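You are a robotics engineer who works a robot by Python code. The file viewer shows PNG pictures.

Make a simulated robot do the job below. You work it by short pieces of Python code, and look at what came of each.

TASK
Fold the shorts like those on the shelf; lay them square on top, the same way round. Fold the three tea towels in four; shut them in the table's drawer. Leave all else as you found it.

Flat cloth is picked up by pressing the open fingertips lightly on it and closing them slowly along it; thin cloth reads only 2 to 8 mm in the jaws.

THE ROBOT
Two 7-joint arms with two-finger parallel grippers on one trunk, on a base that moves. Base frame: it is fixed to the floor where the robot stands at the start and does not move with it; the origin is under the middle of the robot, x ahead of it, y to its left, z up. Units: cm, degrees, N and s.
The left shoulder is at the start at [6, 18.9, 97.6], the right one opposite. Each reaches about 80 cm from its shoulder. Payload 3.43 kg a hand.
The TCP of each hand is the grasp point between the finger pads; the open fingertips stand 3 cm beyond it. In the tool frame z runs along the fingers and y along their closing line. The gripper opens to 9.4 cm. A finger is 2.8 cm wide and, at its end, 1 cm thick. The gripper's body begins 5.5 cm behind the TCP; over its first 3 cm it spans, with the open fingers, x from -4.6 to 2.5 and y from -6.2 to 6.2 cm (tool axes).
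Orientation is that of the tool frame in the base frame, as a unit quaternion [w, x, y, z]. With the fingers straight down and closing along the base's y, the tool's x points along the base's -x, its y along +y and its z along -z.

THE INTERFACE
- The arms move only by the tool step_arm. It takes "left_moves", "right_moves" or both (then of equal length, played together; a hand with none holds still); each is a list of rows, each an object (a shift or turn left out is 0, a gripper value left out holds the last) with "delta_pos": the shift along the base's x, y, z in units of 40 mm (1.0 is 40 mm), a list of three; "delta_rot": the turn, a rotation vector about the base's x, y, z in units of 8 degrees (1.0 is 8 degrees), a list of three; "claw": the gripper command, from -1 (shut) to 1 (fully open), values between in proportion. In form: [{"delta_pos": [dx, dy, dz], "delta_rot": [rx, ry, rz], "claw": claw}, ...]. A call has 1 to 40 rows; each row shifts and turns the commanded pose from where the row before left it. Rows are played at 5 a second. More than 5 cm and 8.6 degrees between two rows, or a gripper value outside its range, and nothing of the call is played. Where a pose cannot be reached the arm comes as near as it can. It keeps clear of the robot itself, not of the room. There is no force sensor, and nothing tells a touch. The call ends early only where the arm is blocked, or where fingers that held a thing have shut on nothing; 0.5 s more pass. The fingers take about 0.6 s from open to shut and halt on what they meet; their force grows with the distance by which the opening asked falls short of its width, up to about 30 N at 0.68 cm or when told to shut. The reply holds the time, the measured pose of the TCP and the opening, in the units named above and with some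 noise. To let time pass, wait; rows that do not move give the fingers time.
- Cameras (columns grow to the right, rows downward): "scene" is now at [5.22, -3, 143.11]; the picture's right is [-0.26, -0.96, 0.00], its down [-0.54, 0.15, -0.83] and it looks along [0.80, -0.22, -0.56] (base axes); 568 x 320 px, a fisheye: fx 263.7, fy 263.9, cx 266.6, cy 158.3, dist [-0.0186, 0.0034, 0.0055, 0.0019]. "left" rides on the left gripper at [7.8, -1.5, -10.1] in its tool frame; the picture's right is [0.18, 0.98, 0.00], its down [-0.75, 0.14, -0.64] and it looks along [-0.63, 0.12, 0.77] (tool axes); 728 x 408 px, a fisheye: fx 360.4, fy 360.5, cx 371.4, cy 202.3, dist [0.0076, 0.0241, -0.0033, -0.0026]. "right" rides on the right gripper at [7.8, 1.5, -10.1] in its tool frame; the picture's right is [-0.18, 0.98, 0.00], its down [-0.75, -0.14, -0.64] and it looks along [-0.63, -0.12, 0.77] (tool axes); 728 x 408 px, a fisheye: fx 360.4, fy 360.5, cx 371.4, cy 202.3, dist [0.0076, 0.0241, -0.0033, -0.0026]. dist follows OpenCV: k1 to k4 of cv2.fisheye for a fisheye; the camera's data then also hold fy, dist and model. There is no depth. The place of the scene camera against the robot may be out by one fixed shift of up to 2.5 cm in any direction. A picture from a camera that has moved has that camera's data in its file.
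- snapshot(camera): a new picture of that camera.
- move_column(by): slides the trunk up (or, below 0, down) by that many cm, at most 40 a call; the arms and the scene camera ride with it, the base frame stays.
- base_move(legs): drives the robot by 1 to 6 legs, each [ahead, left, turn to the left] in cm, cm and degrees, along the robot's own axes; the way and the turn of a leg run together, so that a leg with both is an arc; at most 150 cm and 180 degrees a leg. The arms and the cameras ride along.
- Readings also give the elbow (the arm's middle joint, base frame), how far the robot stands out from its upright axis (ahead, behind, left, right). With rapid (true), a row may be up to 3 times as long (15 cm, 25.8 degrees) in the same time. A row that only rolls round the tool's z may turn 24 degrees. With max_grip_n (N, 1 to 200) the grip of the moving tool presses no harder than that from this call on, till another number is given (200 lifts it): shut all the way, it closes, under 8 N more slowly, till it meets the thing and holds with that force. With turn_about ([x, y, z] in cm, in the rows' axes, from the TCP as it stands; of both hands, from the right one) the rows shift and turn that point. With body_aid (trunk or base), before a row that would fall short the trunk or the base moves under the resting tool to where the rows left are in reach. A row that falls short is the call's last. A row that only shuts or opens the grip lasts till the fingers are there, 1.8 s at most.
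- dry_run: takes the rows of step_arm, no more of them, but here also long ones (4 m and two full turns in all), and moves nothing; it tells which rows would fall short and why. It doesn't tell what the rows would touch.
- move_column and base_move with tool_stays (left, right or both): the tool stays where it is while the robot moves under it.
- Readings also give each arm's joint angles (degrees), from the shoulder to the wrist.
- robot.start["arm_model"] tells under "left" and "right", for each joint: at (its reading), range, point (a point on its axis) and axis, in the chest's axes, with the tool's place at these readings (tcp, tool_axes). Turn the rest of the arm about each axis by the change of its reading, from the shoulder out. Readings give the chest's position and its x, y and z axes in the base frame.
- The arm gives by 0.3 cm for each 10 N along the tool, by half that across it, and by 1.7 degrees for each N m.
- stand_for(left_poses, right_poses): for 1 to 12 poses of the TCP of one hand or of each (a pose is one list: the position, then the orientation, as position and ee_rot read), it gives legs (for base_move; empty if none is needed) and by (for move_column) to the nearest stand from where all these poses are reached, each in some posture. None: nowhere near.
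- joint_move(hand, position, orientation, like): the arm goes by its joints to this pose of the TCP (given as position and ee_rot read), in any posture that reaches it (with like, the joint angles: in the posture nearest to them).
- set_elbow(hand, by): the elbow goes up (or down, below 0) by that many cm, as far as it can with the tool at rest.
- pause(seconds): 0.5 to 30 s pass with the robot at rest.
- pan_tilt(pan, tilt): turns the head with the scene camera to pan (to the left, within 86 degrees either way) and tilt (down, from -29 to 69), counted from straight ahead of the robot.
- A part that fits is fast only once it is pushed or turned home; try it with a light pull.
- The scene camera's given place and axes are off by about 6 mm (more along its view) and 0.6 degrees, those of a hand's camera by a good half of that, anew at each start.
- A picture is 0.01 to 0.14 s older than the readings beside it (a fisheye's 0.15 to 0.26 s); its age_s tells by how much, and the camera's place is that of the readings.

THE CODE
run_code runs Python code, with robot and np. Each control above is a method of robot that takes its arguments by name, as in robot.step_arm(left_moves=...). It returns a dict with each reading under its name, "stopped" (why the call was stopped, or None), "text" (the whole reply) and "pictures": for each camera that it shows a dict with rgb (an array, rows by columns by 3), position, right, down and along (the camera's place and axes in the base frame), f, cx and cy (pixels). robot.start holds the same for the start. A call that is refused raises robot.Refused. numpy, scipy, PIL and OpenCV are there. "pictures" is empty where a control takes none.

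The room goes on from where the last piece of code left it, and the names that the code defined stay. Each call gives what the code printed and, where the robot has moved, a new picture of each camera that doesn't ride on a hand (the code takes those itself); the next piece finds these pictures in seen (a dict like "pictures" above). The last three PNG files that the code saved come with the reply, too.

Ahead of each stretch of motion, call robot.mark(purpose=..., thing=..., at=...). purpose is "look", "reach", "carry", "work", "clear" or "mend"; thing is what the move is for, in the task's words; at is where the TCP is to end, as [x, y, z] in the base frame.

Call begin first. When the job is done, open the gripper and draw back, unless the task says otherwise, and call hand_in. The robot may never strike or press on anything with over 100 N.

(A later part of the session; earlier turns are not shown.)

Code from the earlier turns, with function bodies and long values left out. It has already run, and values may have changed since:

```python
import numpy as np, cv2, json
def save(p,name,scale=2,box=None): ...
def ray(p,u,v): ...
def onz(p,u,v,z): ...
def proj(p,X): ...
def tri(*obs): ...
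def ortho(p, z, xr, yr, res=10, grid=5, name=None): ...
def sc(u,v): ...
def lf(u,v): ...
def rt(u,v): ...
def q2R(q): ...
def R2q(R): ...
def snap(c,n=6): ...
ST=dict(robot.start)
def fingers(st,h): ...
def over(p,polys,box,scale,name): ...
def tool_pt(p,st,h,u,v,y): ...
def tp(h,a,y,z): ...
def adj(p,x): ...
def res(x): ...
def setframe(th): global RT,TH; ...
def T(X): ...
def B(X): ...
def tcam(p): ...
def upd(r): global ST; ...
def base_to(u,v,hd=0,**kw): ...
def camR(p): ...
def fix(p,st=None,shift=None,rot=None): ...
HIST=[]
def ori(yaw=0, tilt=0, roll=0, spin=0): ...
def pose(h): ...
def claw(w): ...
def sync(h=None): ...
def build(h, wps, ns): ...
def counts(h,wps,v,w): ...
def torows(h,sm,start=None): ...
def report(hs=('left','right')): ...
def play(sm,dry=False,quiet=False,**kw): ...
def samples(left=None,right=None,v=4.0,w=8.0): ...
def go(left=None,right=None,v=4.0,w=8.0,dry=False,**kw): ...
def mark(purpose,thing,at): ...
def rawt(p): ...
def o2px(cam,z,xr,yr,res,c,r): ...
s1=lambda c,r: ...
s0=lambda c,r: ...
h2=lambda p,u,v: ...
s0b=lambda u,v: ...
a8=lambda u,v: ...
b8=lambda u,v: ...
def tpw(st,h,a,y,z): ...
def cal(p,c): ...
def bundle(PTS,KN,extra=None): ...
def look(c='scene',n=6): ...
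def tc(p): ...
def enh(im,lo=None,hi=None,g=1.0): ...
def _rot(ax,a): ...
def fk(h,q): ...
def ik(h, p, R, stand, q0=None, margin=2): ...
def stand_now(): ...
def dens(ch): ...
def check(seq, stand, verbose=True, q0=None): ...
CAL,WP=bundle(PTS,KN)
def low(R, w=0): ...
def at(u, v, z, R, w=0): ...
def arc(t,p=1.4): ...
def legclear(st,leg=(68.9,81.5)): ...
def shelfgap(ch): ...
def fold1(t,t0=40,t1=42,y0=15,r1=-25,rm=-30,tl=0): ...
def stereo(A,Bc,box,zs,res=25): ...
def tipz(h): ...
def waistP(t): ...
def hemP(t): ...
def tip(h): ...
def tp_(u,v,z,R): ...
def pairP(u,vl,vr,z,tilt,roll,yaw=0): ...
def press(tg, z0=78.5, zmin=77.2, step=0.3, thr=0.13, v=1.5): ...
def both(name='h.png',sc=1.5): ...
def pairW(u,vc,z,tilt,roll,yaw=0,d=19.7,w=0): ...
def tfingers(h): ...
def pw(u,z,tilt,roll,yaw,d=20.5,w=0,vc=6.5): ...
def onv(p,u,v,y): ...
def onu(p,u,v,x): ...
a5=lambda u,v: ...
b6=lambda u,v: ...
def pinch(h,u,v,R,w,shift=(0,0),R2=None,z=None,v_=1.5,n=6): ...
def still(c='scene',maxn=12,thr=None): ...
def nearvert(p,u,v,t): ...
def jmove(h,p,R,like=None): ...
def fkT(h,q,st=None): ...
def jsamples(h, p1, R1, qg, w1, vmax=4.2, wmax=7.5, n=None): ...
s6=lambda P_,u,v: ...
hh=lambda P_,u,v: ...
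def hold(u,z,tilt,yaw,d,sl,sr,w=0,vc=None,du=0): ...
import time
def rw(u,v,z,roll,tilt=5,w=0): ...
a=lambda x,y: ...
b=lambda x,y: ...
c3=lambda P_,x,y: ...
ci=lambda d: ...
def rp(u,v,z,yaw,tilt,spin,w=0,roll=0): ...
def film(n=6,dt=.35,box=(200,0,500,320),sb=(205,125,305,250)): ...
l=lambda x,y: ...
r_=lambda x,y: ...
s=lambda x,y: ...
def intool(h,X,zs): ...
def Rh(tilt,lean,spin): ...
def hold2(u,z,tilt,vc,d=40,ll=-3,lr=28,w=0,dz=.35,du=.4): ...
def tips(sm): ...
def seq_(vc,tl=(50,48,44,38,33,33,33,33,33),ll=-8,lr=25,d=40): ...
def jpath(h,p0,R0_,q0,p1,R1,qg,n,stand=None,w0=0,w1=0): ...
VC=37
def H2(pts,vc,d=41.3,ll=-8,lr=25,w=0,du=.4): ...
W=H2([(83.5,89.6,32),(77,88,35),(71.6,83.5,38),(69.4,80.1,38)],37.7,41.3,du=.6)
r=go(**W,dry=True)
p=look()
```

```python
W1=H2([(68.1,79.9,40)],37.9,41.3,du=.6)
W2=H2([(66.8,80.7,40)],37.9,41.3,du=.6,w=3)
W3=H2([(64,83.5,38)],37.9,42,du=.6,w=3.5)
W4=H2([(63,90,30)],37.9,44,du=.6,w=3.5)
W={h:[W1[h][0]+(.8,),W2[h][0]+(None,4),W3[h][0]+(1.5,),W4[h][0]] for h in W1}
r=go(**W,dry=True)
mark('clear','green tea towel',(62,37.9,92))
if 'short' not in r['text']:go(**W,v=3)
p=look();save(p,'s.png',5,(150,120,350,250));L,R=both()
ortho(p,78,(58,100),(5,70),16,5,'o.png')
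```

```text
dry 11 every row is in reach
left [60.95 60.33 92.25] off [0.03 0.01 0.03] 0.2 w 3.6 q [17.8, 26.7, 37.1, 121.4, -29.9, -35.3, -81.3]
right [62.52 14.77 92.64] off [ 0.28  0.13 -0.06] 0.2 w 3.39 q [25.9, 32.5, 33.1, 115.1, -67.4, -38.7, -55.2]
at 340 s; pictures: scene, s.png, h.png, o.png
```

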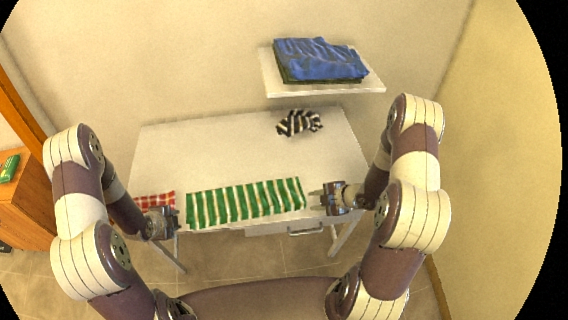

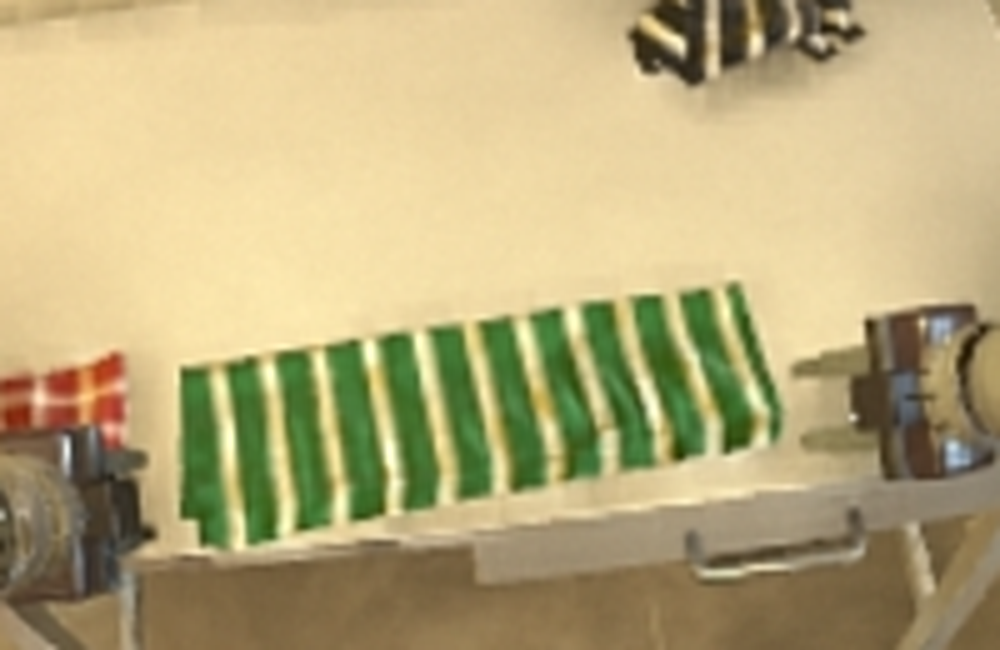

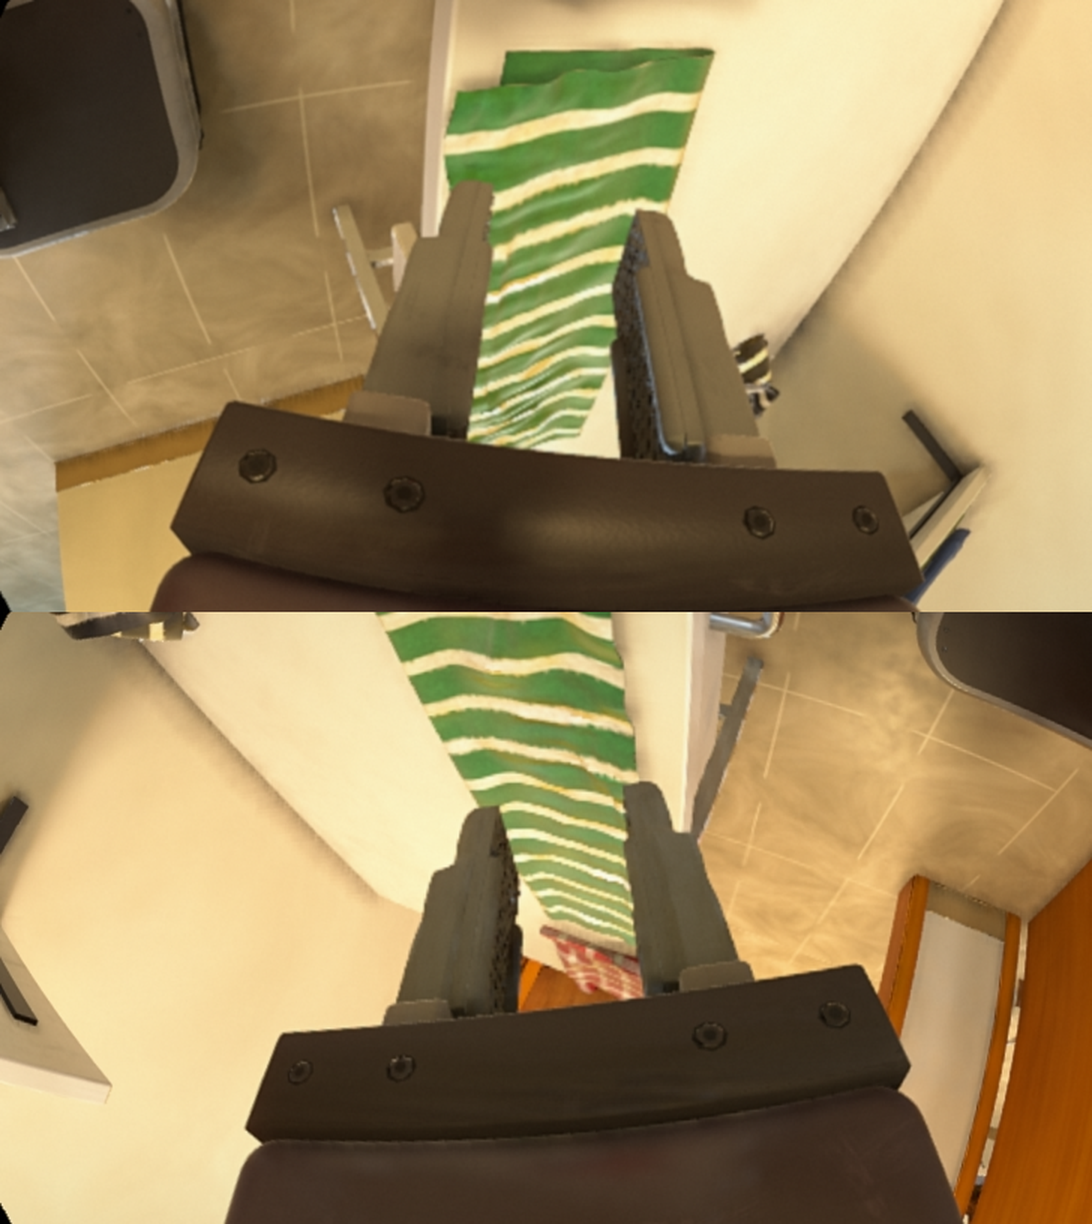

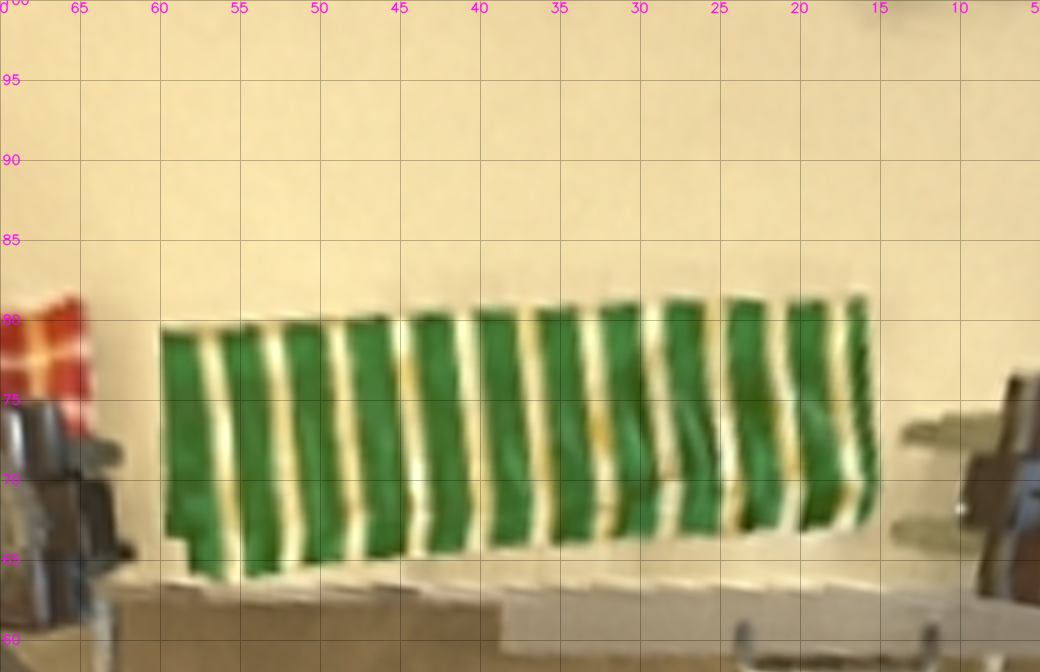

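```python
mark('reach','green tea towel, right end',(74,16.5,85))
base_to(28,51);sync()
Rr=ori(0,5,roll=4)
Rl=Rh(30,-8,90)
smr=jsamples('right',at(74.3,16.2,82.5,Rr,5.4),Rr,[25,55,16,92,28,10,-50],5.4)
sml=build('left',[(tp_(70,84,99,Rl),Rl,3.5)],[len(smr)])
sm={'left':sml,'right':smr};print(tips(sm)['right'].round()[::2])
r=play(sm,dry=True)
if 'short' not in r['text']:play(sm)
R=look('right');save(R,'r.png',1.7);ortho(R,78.2,(62,86),(8,32),35,2,'o.png')
```

```text
base [27.7 50.7  0. ] 0.0 None
right q [ 24.  59.   9.  92.  18.  19. -41.] rows 15
[[71. 27. 89.]
 [72. 23. 88.]
 [73. 19. 86.]
 [73. 16. 85.]
 [73. 14. 85.]
 [73. 14. 84.]
 [73. 14. 83.]
 [74. 16. 83.]]
dry 15 every row is in reach
left [ 68.51  84.35 101.53] off [-0.   -0.07 -0.04] 0.3 w 3.6 q [35.8, 26.3, 9.4, 127.8, -81.0, -24.0, -43.6]
right [73.99 15.84 85.9 ] off [-0.05 -0.15  0.04] 0.3 w 5.28 q [24.2, 61.5, 2.1, 96.5, 18.2, 17.8, -41.4]
at 346 s; pictures: scene, r.png, o.png
```

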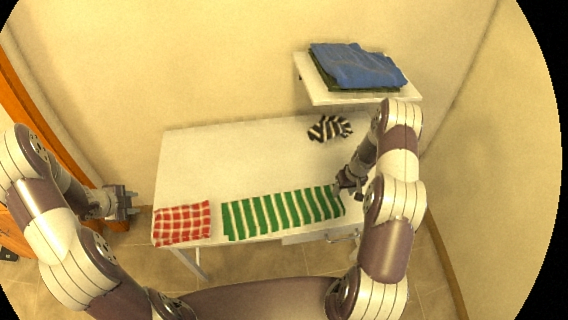

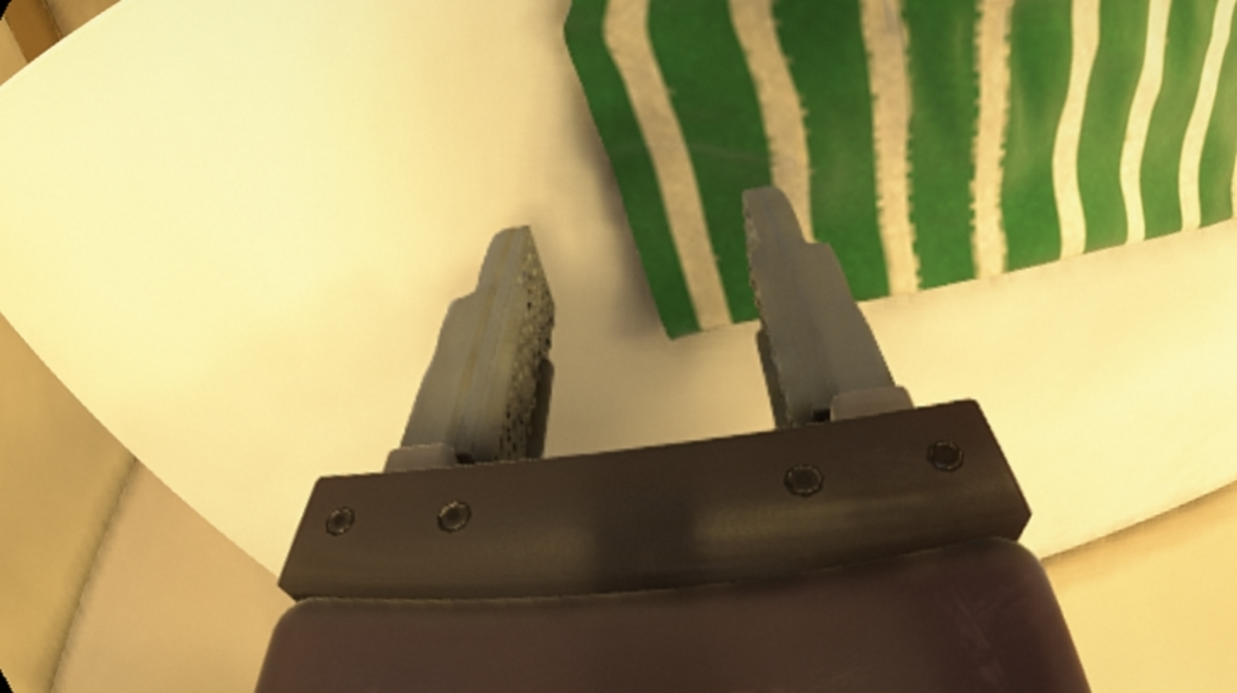

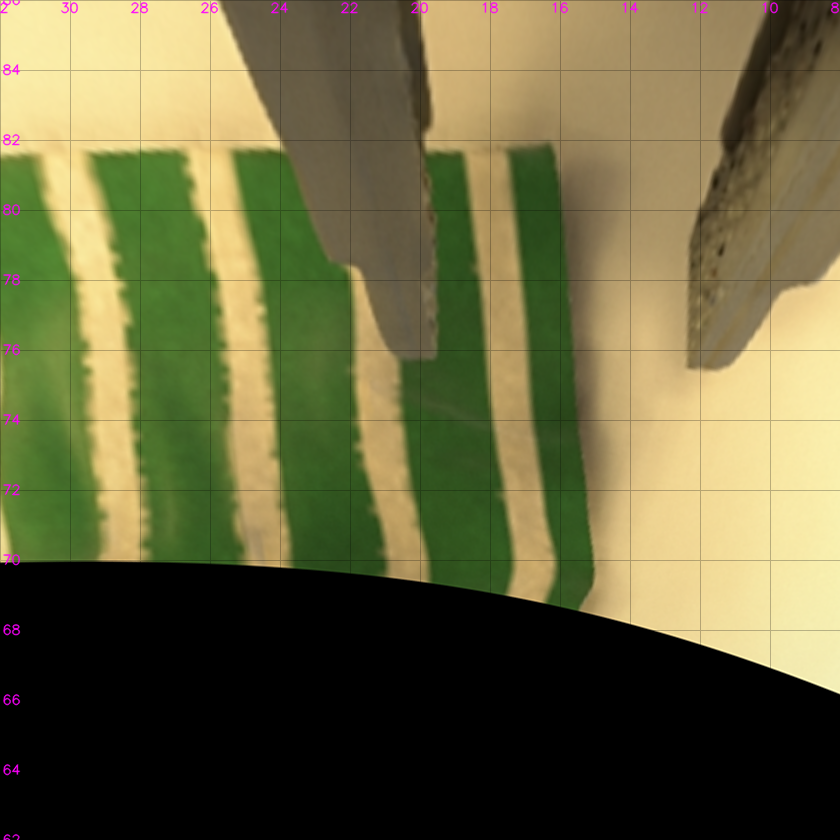

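```python
w=5.6
go(right=[(at(74.3,17.1,79.2,Rr,w),Rr,w)],v=2)
z=press({'right':(74.3,17.1,Rr,w)},z0=78.25,zmin=77.7,step=.2)
go(right=pinch('right',74.3,17.1,Rr,w,shift=(0,2.2),z=z['right']-.03,n=8)[1:])
R=look('right');save(R,'r.png',1.7);print(tip('right'))
```

```text
right [73.97 16.76 82.49] off [-0.07 -0.14 -0.08] 0.4 w 5.56 q [23.1, 65.8, 3.8, 93.3, 21.2, 15.1, -43.5]
right 78.25 78.28 [-0.08 -0.15  0.01] | 
right 78.05 78.28 [-0.09 -0.14  0.2 ] | 
right [74.04 18.87 81.55] off [ 0.   -0.22  0.34] 0.5 w 0.42 q [20.2, 66.4, 5.1, 93.5, 23.9, 12.7, -43.3]
[74.29920718 19.05770187 78.56708119]
at 354 s; pictures: scene, r.png
```

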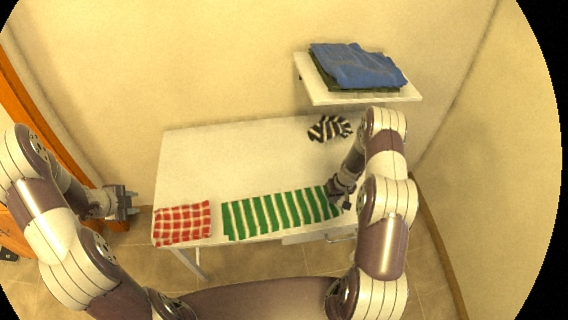

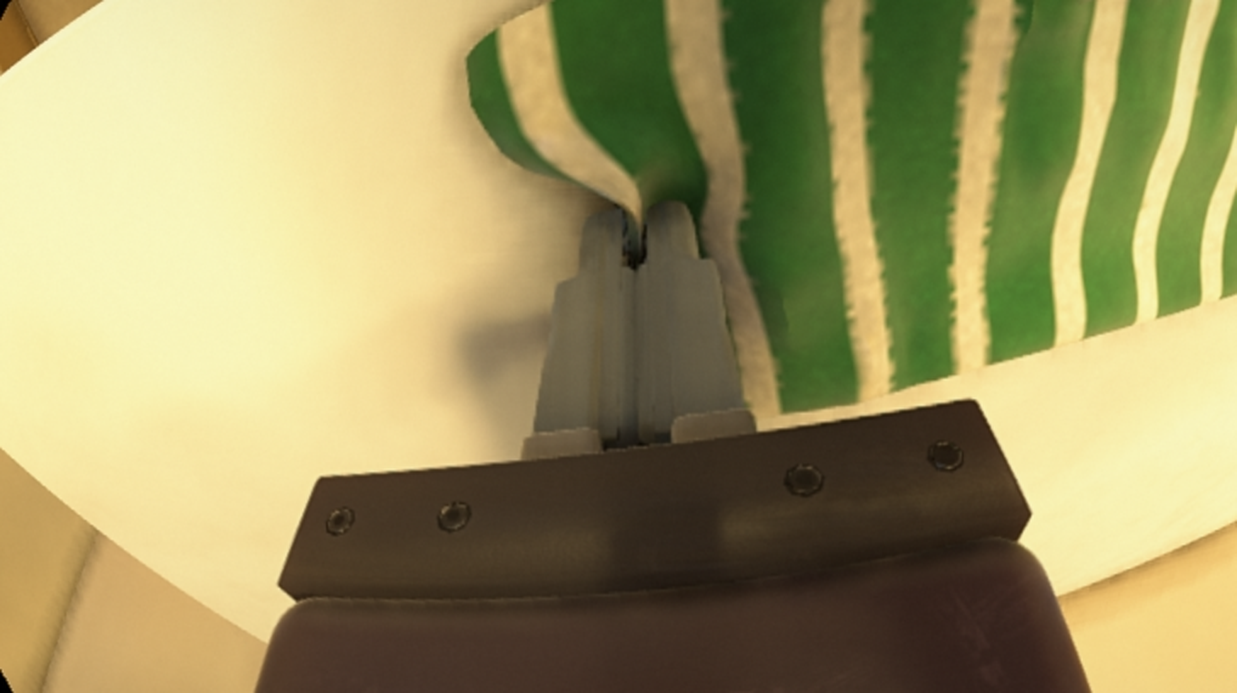

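```python
mark('work','green tea towel, second fold',(74.3,24,89))
go(right=[rw(74.3,20,81.5,4),rw(74.3,24,87,3)],v=2.5)
R=look('right',2);save(R,'r.png',1.7);p=look(n=3);save(p,'s.png',8,(270,160,380,240))
```

```text
right [73.94 23.69 89.92] off [-0.1  -0.15 -0.06] 0.2 w 0.32 q [13.4, 52.0, 3.5, 105.8, 15.9, 15.1, -28.6]
at 356 s; pictures: scene, r.png, s.png
```

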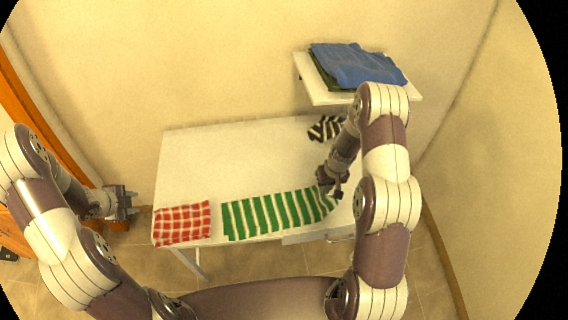

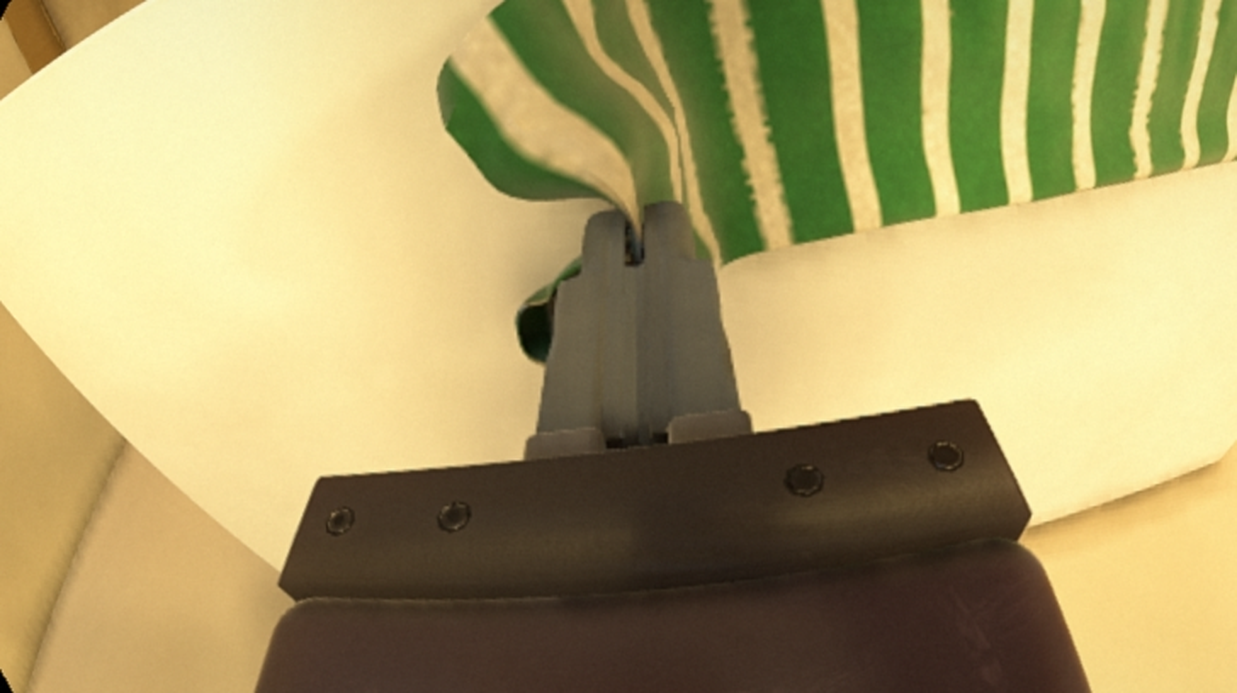

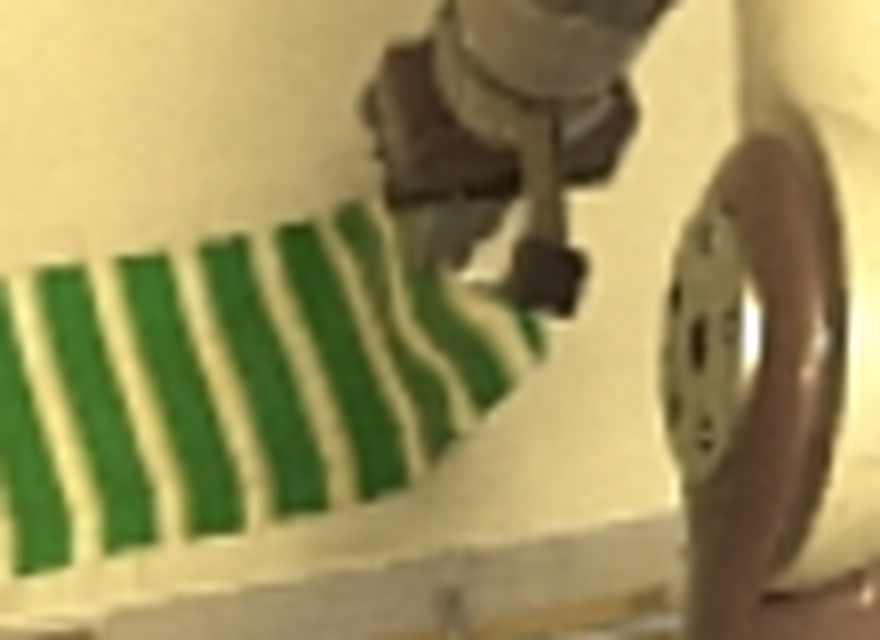

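```python
mark('work','green tea towel, second fold',(72.4,57.5,83.6))
wp=[rw(74.2,31,92.8,0),rw(73.8,39,94.3,-5),rw(73.3,47,92,-14),rw(72.8,54,86.8,-22),rw(72.5,56.3,83.5,-25),rw(72.4,56.7,81,-25)]
r=go(right=wp,dry=True)
if 'short' not in r['text']:go(right=wp,v=2.8)
R=look('right',3);save(R,'r.png',1.5);L=look('left',3);save(L,'l.png',1.5);print(tip('right'))
ortho(R,78.6,(60,86),(30,66),30,2,'o.png')
```

```text
dry 15 every row is in reach
right [72.17 57.8  83.67] off [ 0.03 -0.17 -0.04] 0.3 w 0.32 q [-43.4, 78.5, -1.4, 67.6, -27.6, 52.5, 62.7]
[72.43430553 56.52800808 80.96380899]
at 361 s; pictures: scene, r.png, l.png, o.png
```

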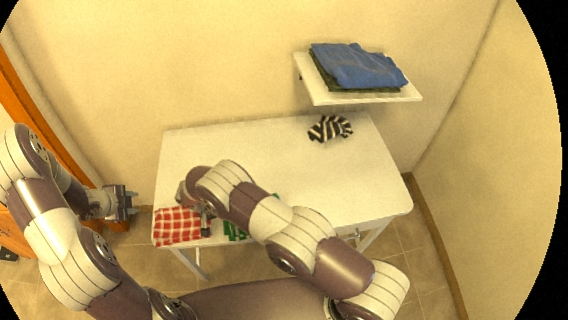

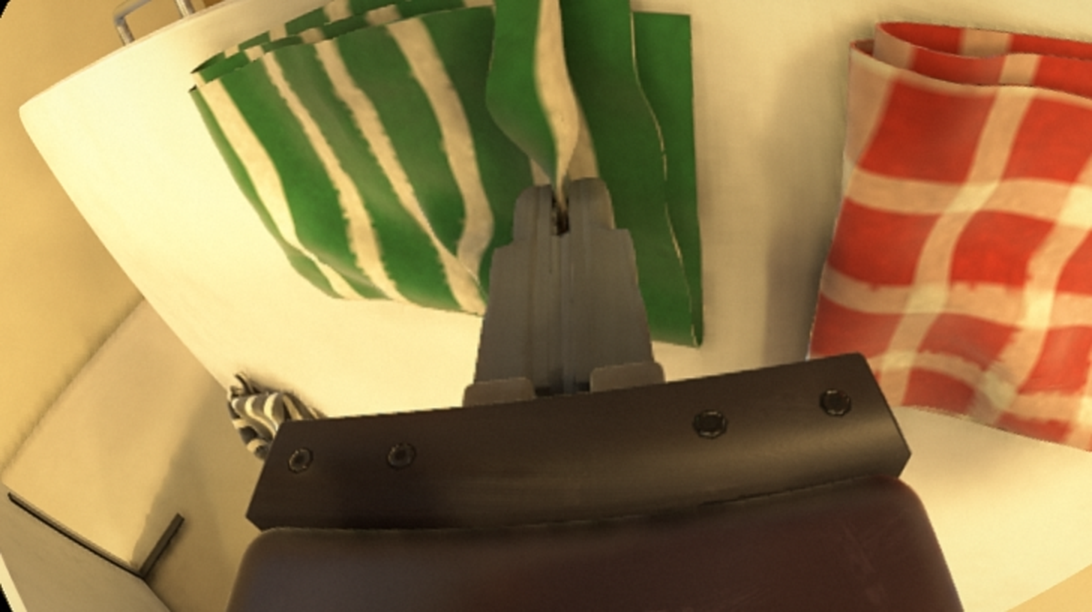

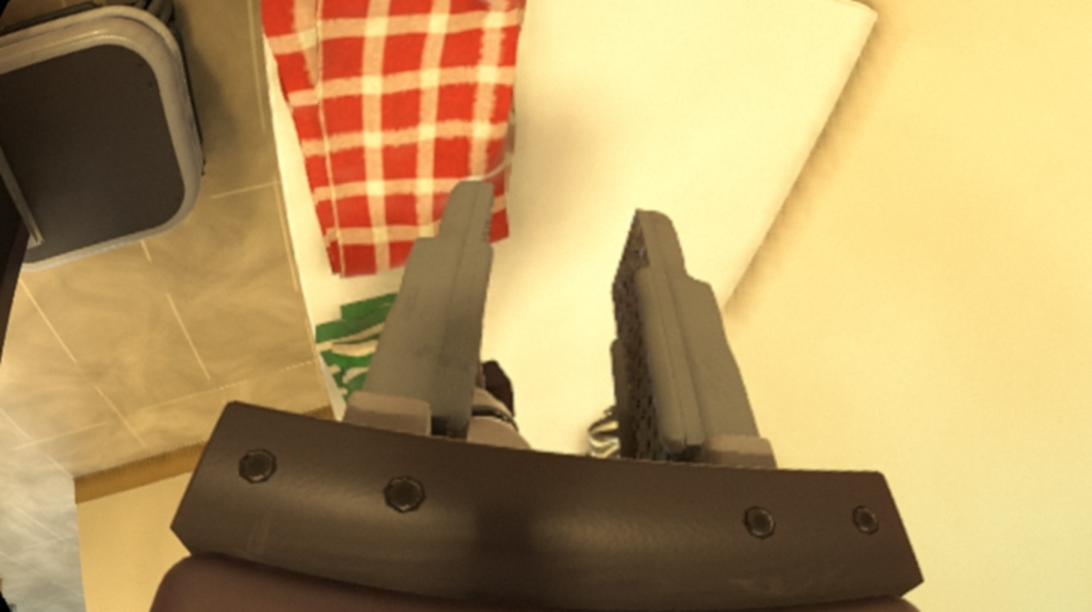

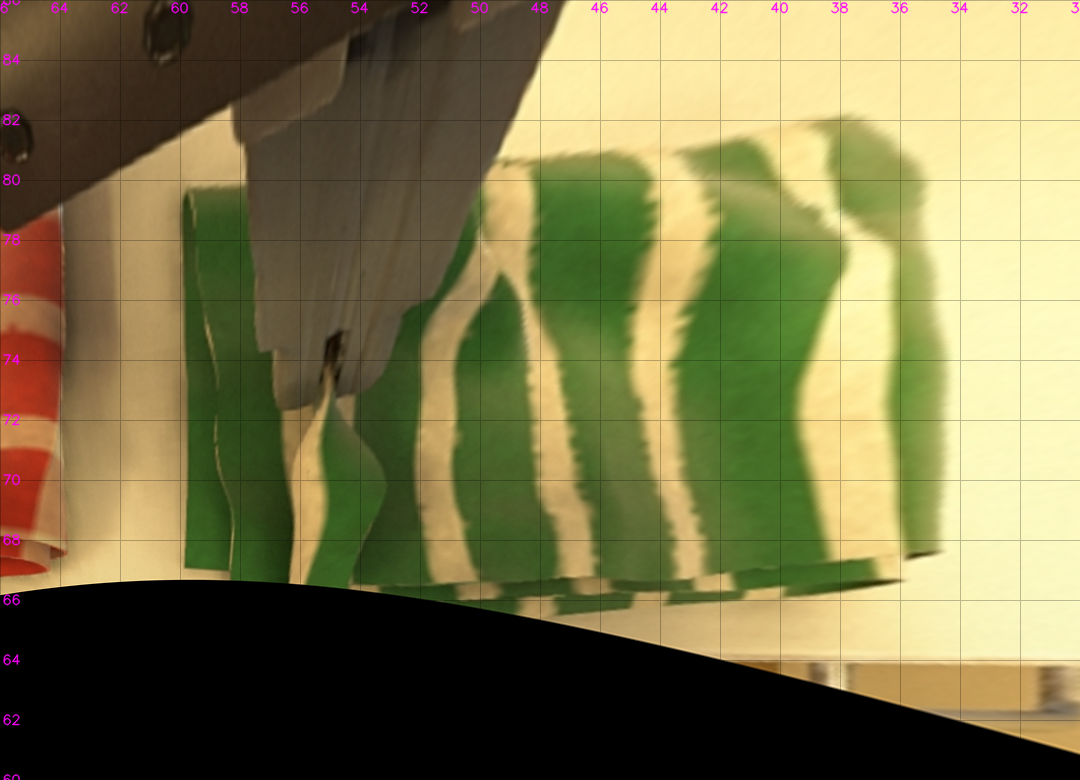

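```python
wp=[rw(72.3,58.2,80.5,-25)+(1,),rw(72.3,59,81.2,-24,w=3.5)+(None,4),rw(72.3,60.4,86,-20,w=4)+(2.5,),rw(69,42,97,0,tilt=14,w=4)]
r=go(right=wp,dry=True)
mark('clear','green tea towel',(69,42,100))
if 'short' not in r['text']:go(right=wp,v=4)
p=look();R=look('right',3);save(R,'r.png',1.5);save(p,'s.png',8,(140,160,310,255));L=look('left',3);save(L,'l.png',1.5)
```

```text
dry 15 every row is in reach
right [68.27 41.86 99.96] off [-0.01 -0.14  0.05] 0.2 w 4.09 q [-18.5, 29.0, 4.7, 128.2, -41.8, 6.4, 59.5]
at 365 s; pictures: scene, r.png, s.png, l.png
```

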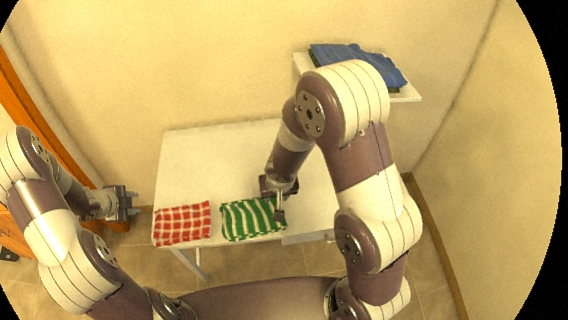

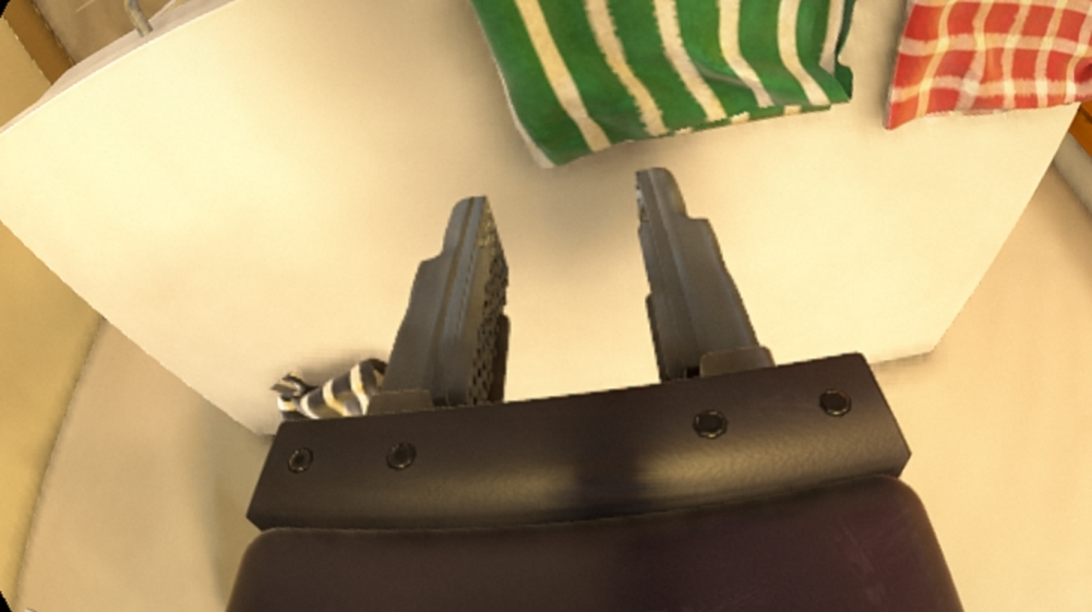

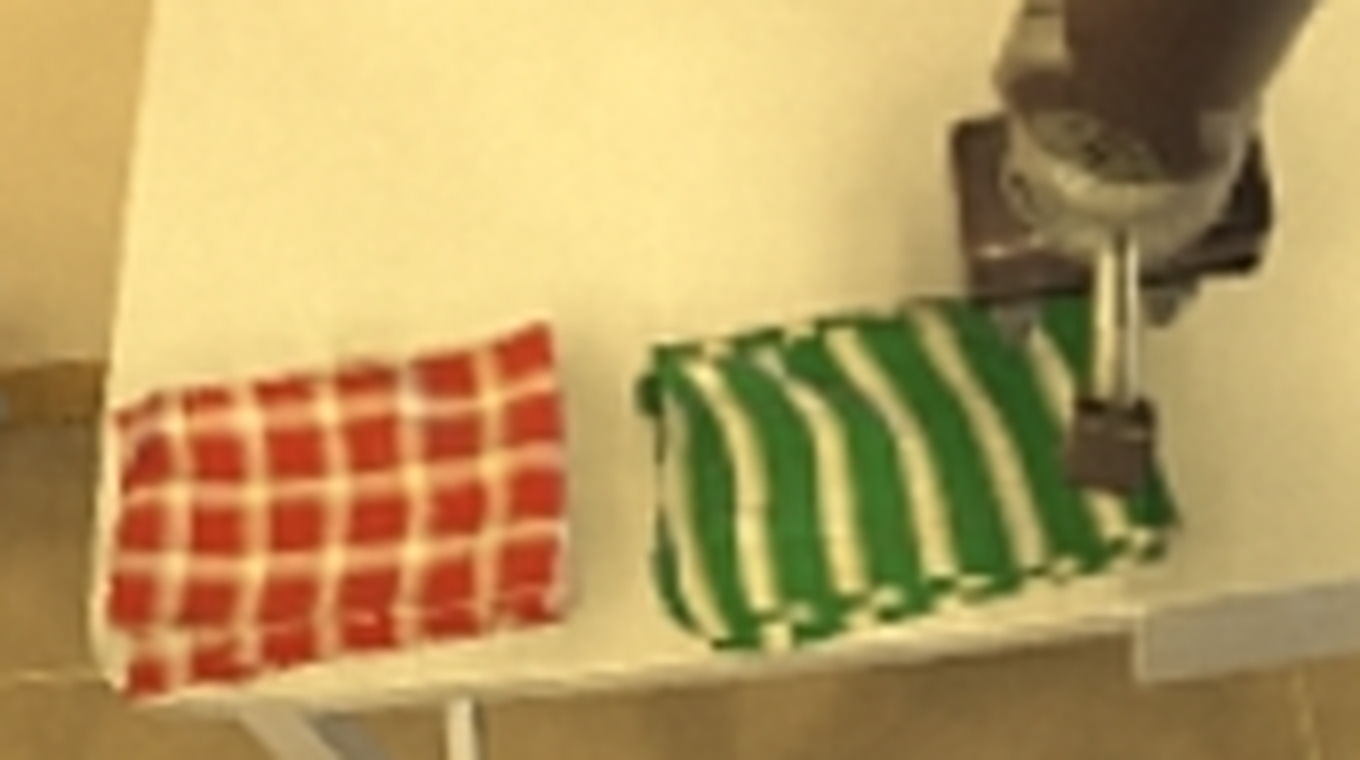

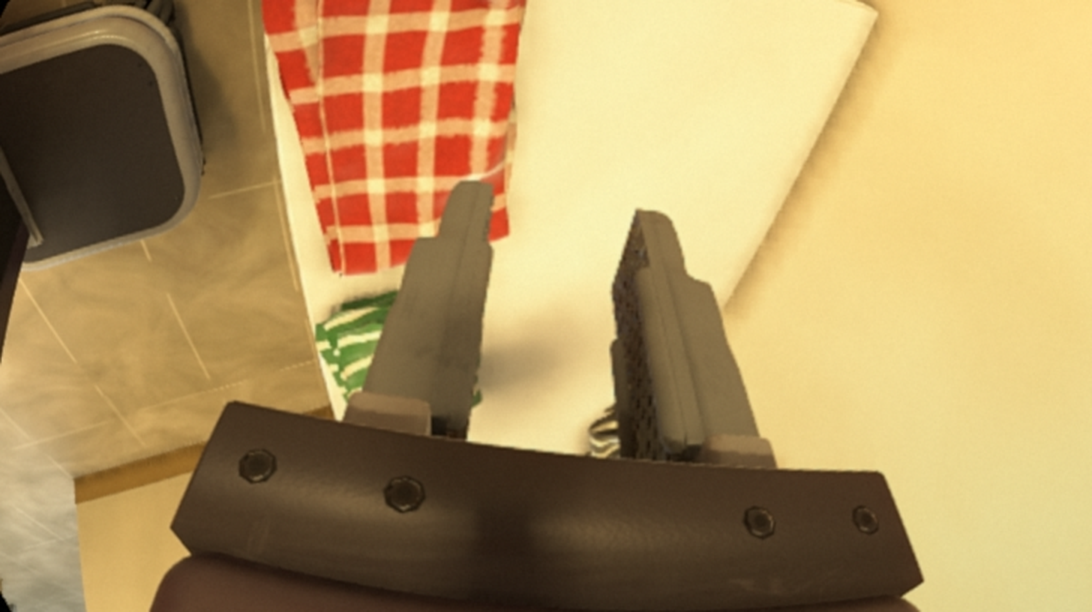

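```python
mark('reach','black tea towel',(94,10,92))
base_to(34,20);sync()
Rk=ori(0,42)
smr=jsamples('right',tp_(96,9,89,Rk),Rk,[-12,55,8,88,10,-20,0],6)
q,e,ch=ik('right',*smr[-1][:2],stand_now(),[-12,55,8,88,10,-20,0]);print('gap',shelfgap(ch),ch.round())
print(tips({'right':smr})['right'].round())
r=play({'right':smr},dry=True)
if 'short' not in r['text'] and shelfgap(ch)>8:play({'right':smr})
R=look('right');save(R,'r.png',2);p=look();save(p,'s.png',2)
```

```text
base [33.8 20.   0. ] -0.2 None
right q [-11.  56.  12.  94.  18. -24.  -8.] rows 6
gap 9.893812761679436 [[ 40.   1. 119.]
 [ 53.   4. 128.]
 [ 69.   7. 131.]
 [ 75.   8. 124.]
 [ 80.   9. 106.]
 [ 85.   9. 101.]
 [ 94.   9.  91.]
 [ 96.   9.  89.]]
[[79. 13. 96.]
 [82. 14. 94.]
 [86. 14. 93.]
 [90. 13. 92.]
 [93. 12. 90.]
 [96.  9. 89.]]
dry 6 every row is in reach
right [94.06  8.77 91.07] off [ 0.07 -0.23 -0.16] 0.4 w 6.02 q [-10.7, 25.1, 94.4, 14.2, -55.8, 8.3, 63.7]
at 369 s; pictures: scene, r.png, s.png
```

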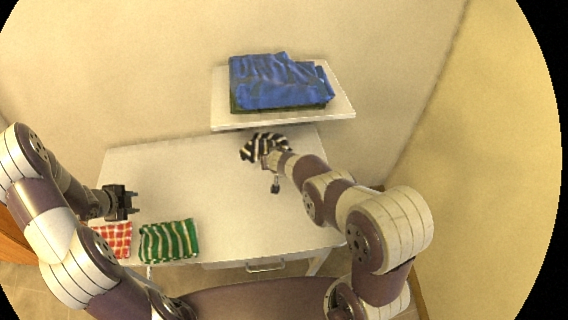

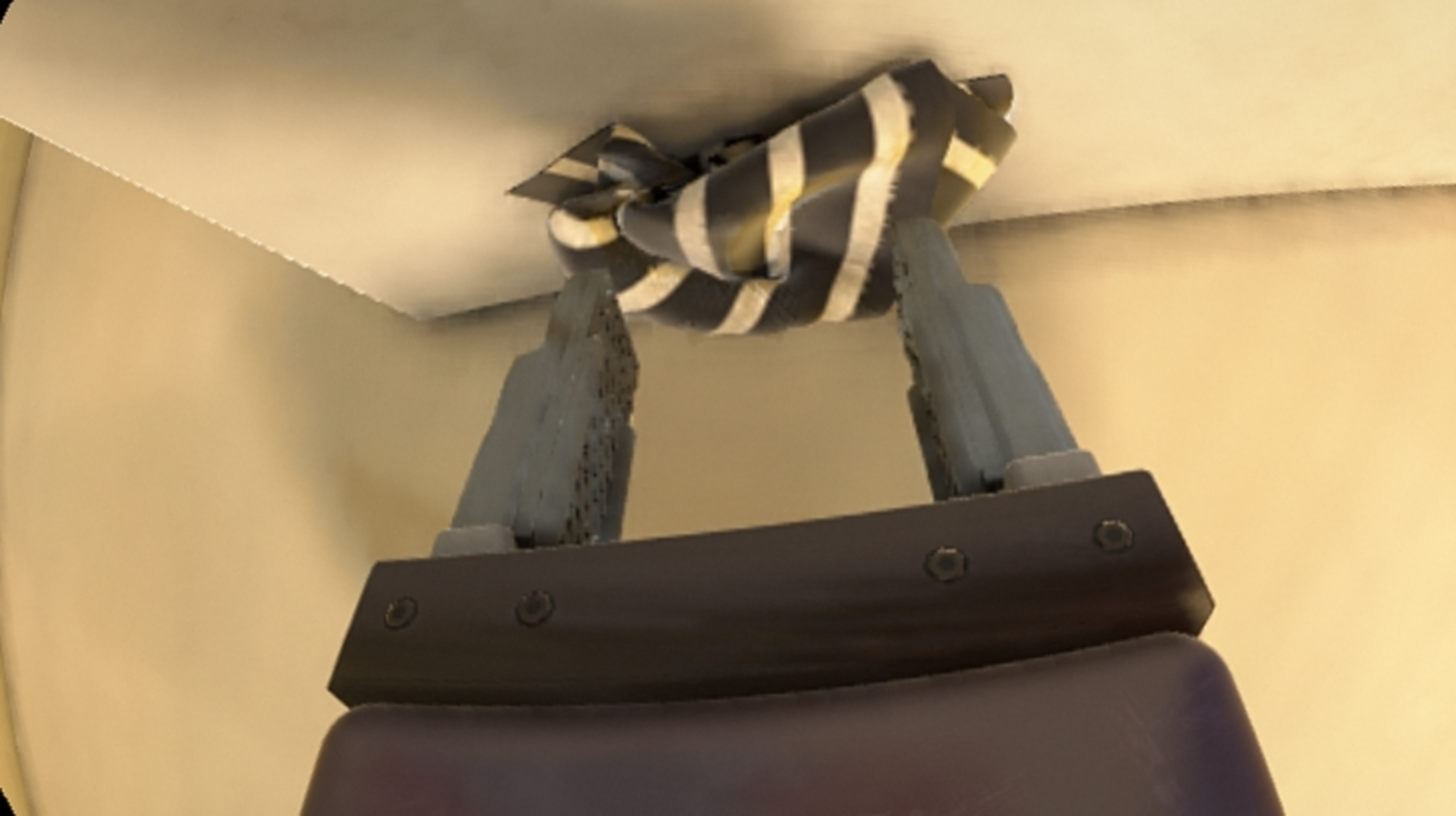

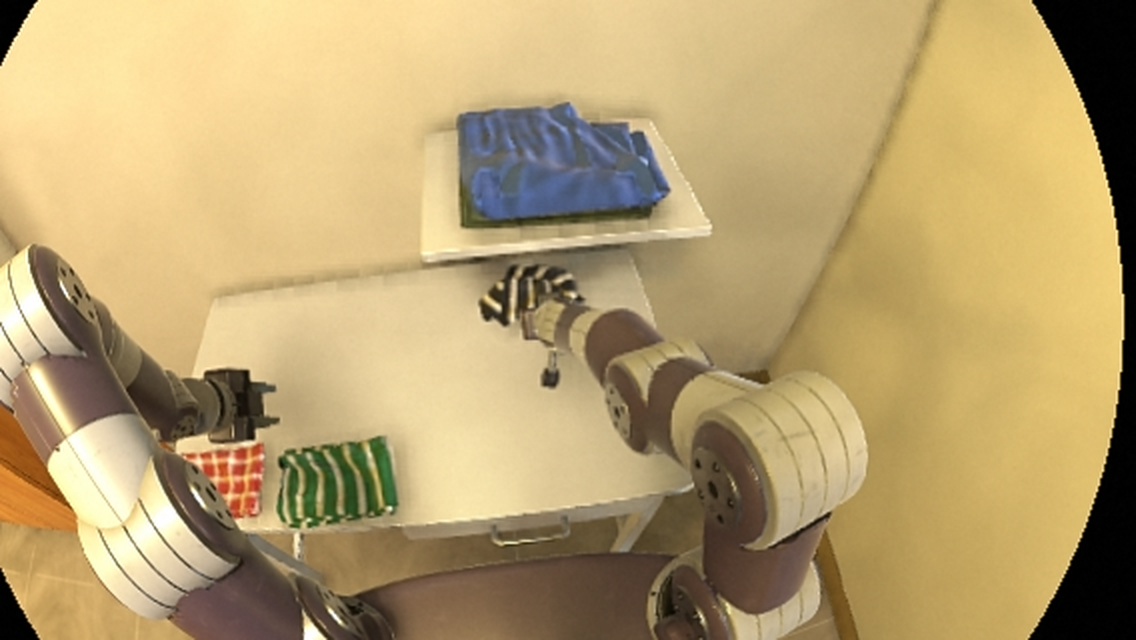

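```python
save(R,'r.png',5,(240,15,525,180))
print(T(np.array(ST['right_elbow'])))
# earlier right-hand view from (90,10,89)
cand=[h for h in HIST if h['cam']=='right' and np.linalg.norm(T(np.array(h['st']['right_position']))-[88.9,9.9,91.7])<1]
Rp=tcam(cal(cand[0],CAL));save(Rp,'r2.png',7,(290,125,490,265))
ortho(R,78.2,(96,120),(-8,24),35,2,'o.png')
```

```text
[ 58.56925743   4.44392668 122.6       ]
at 369 s; pictures: r.png, r2.png, o.png
```

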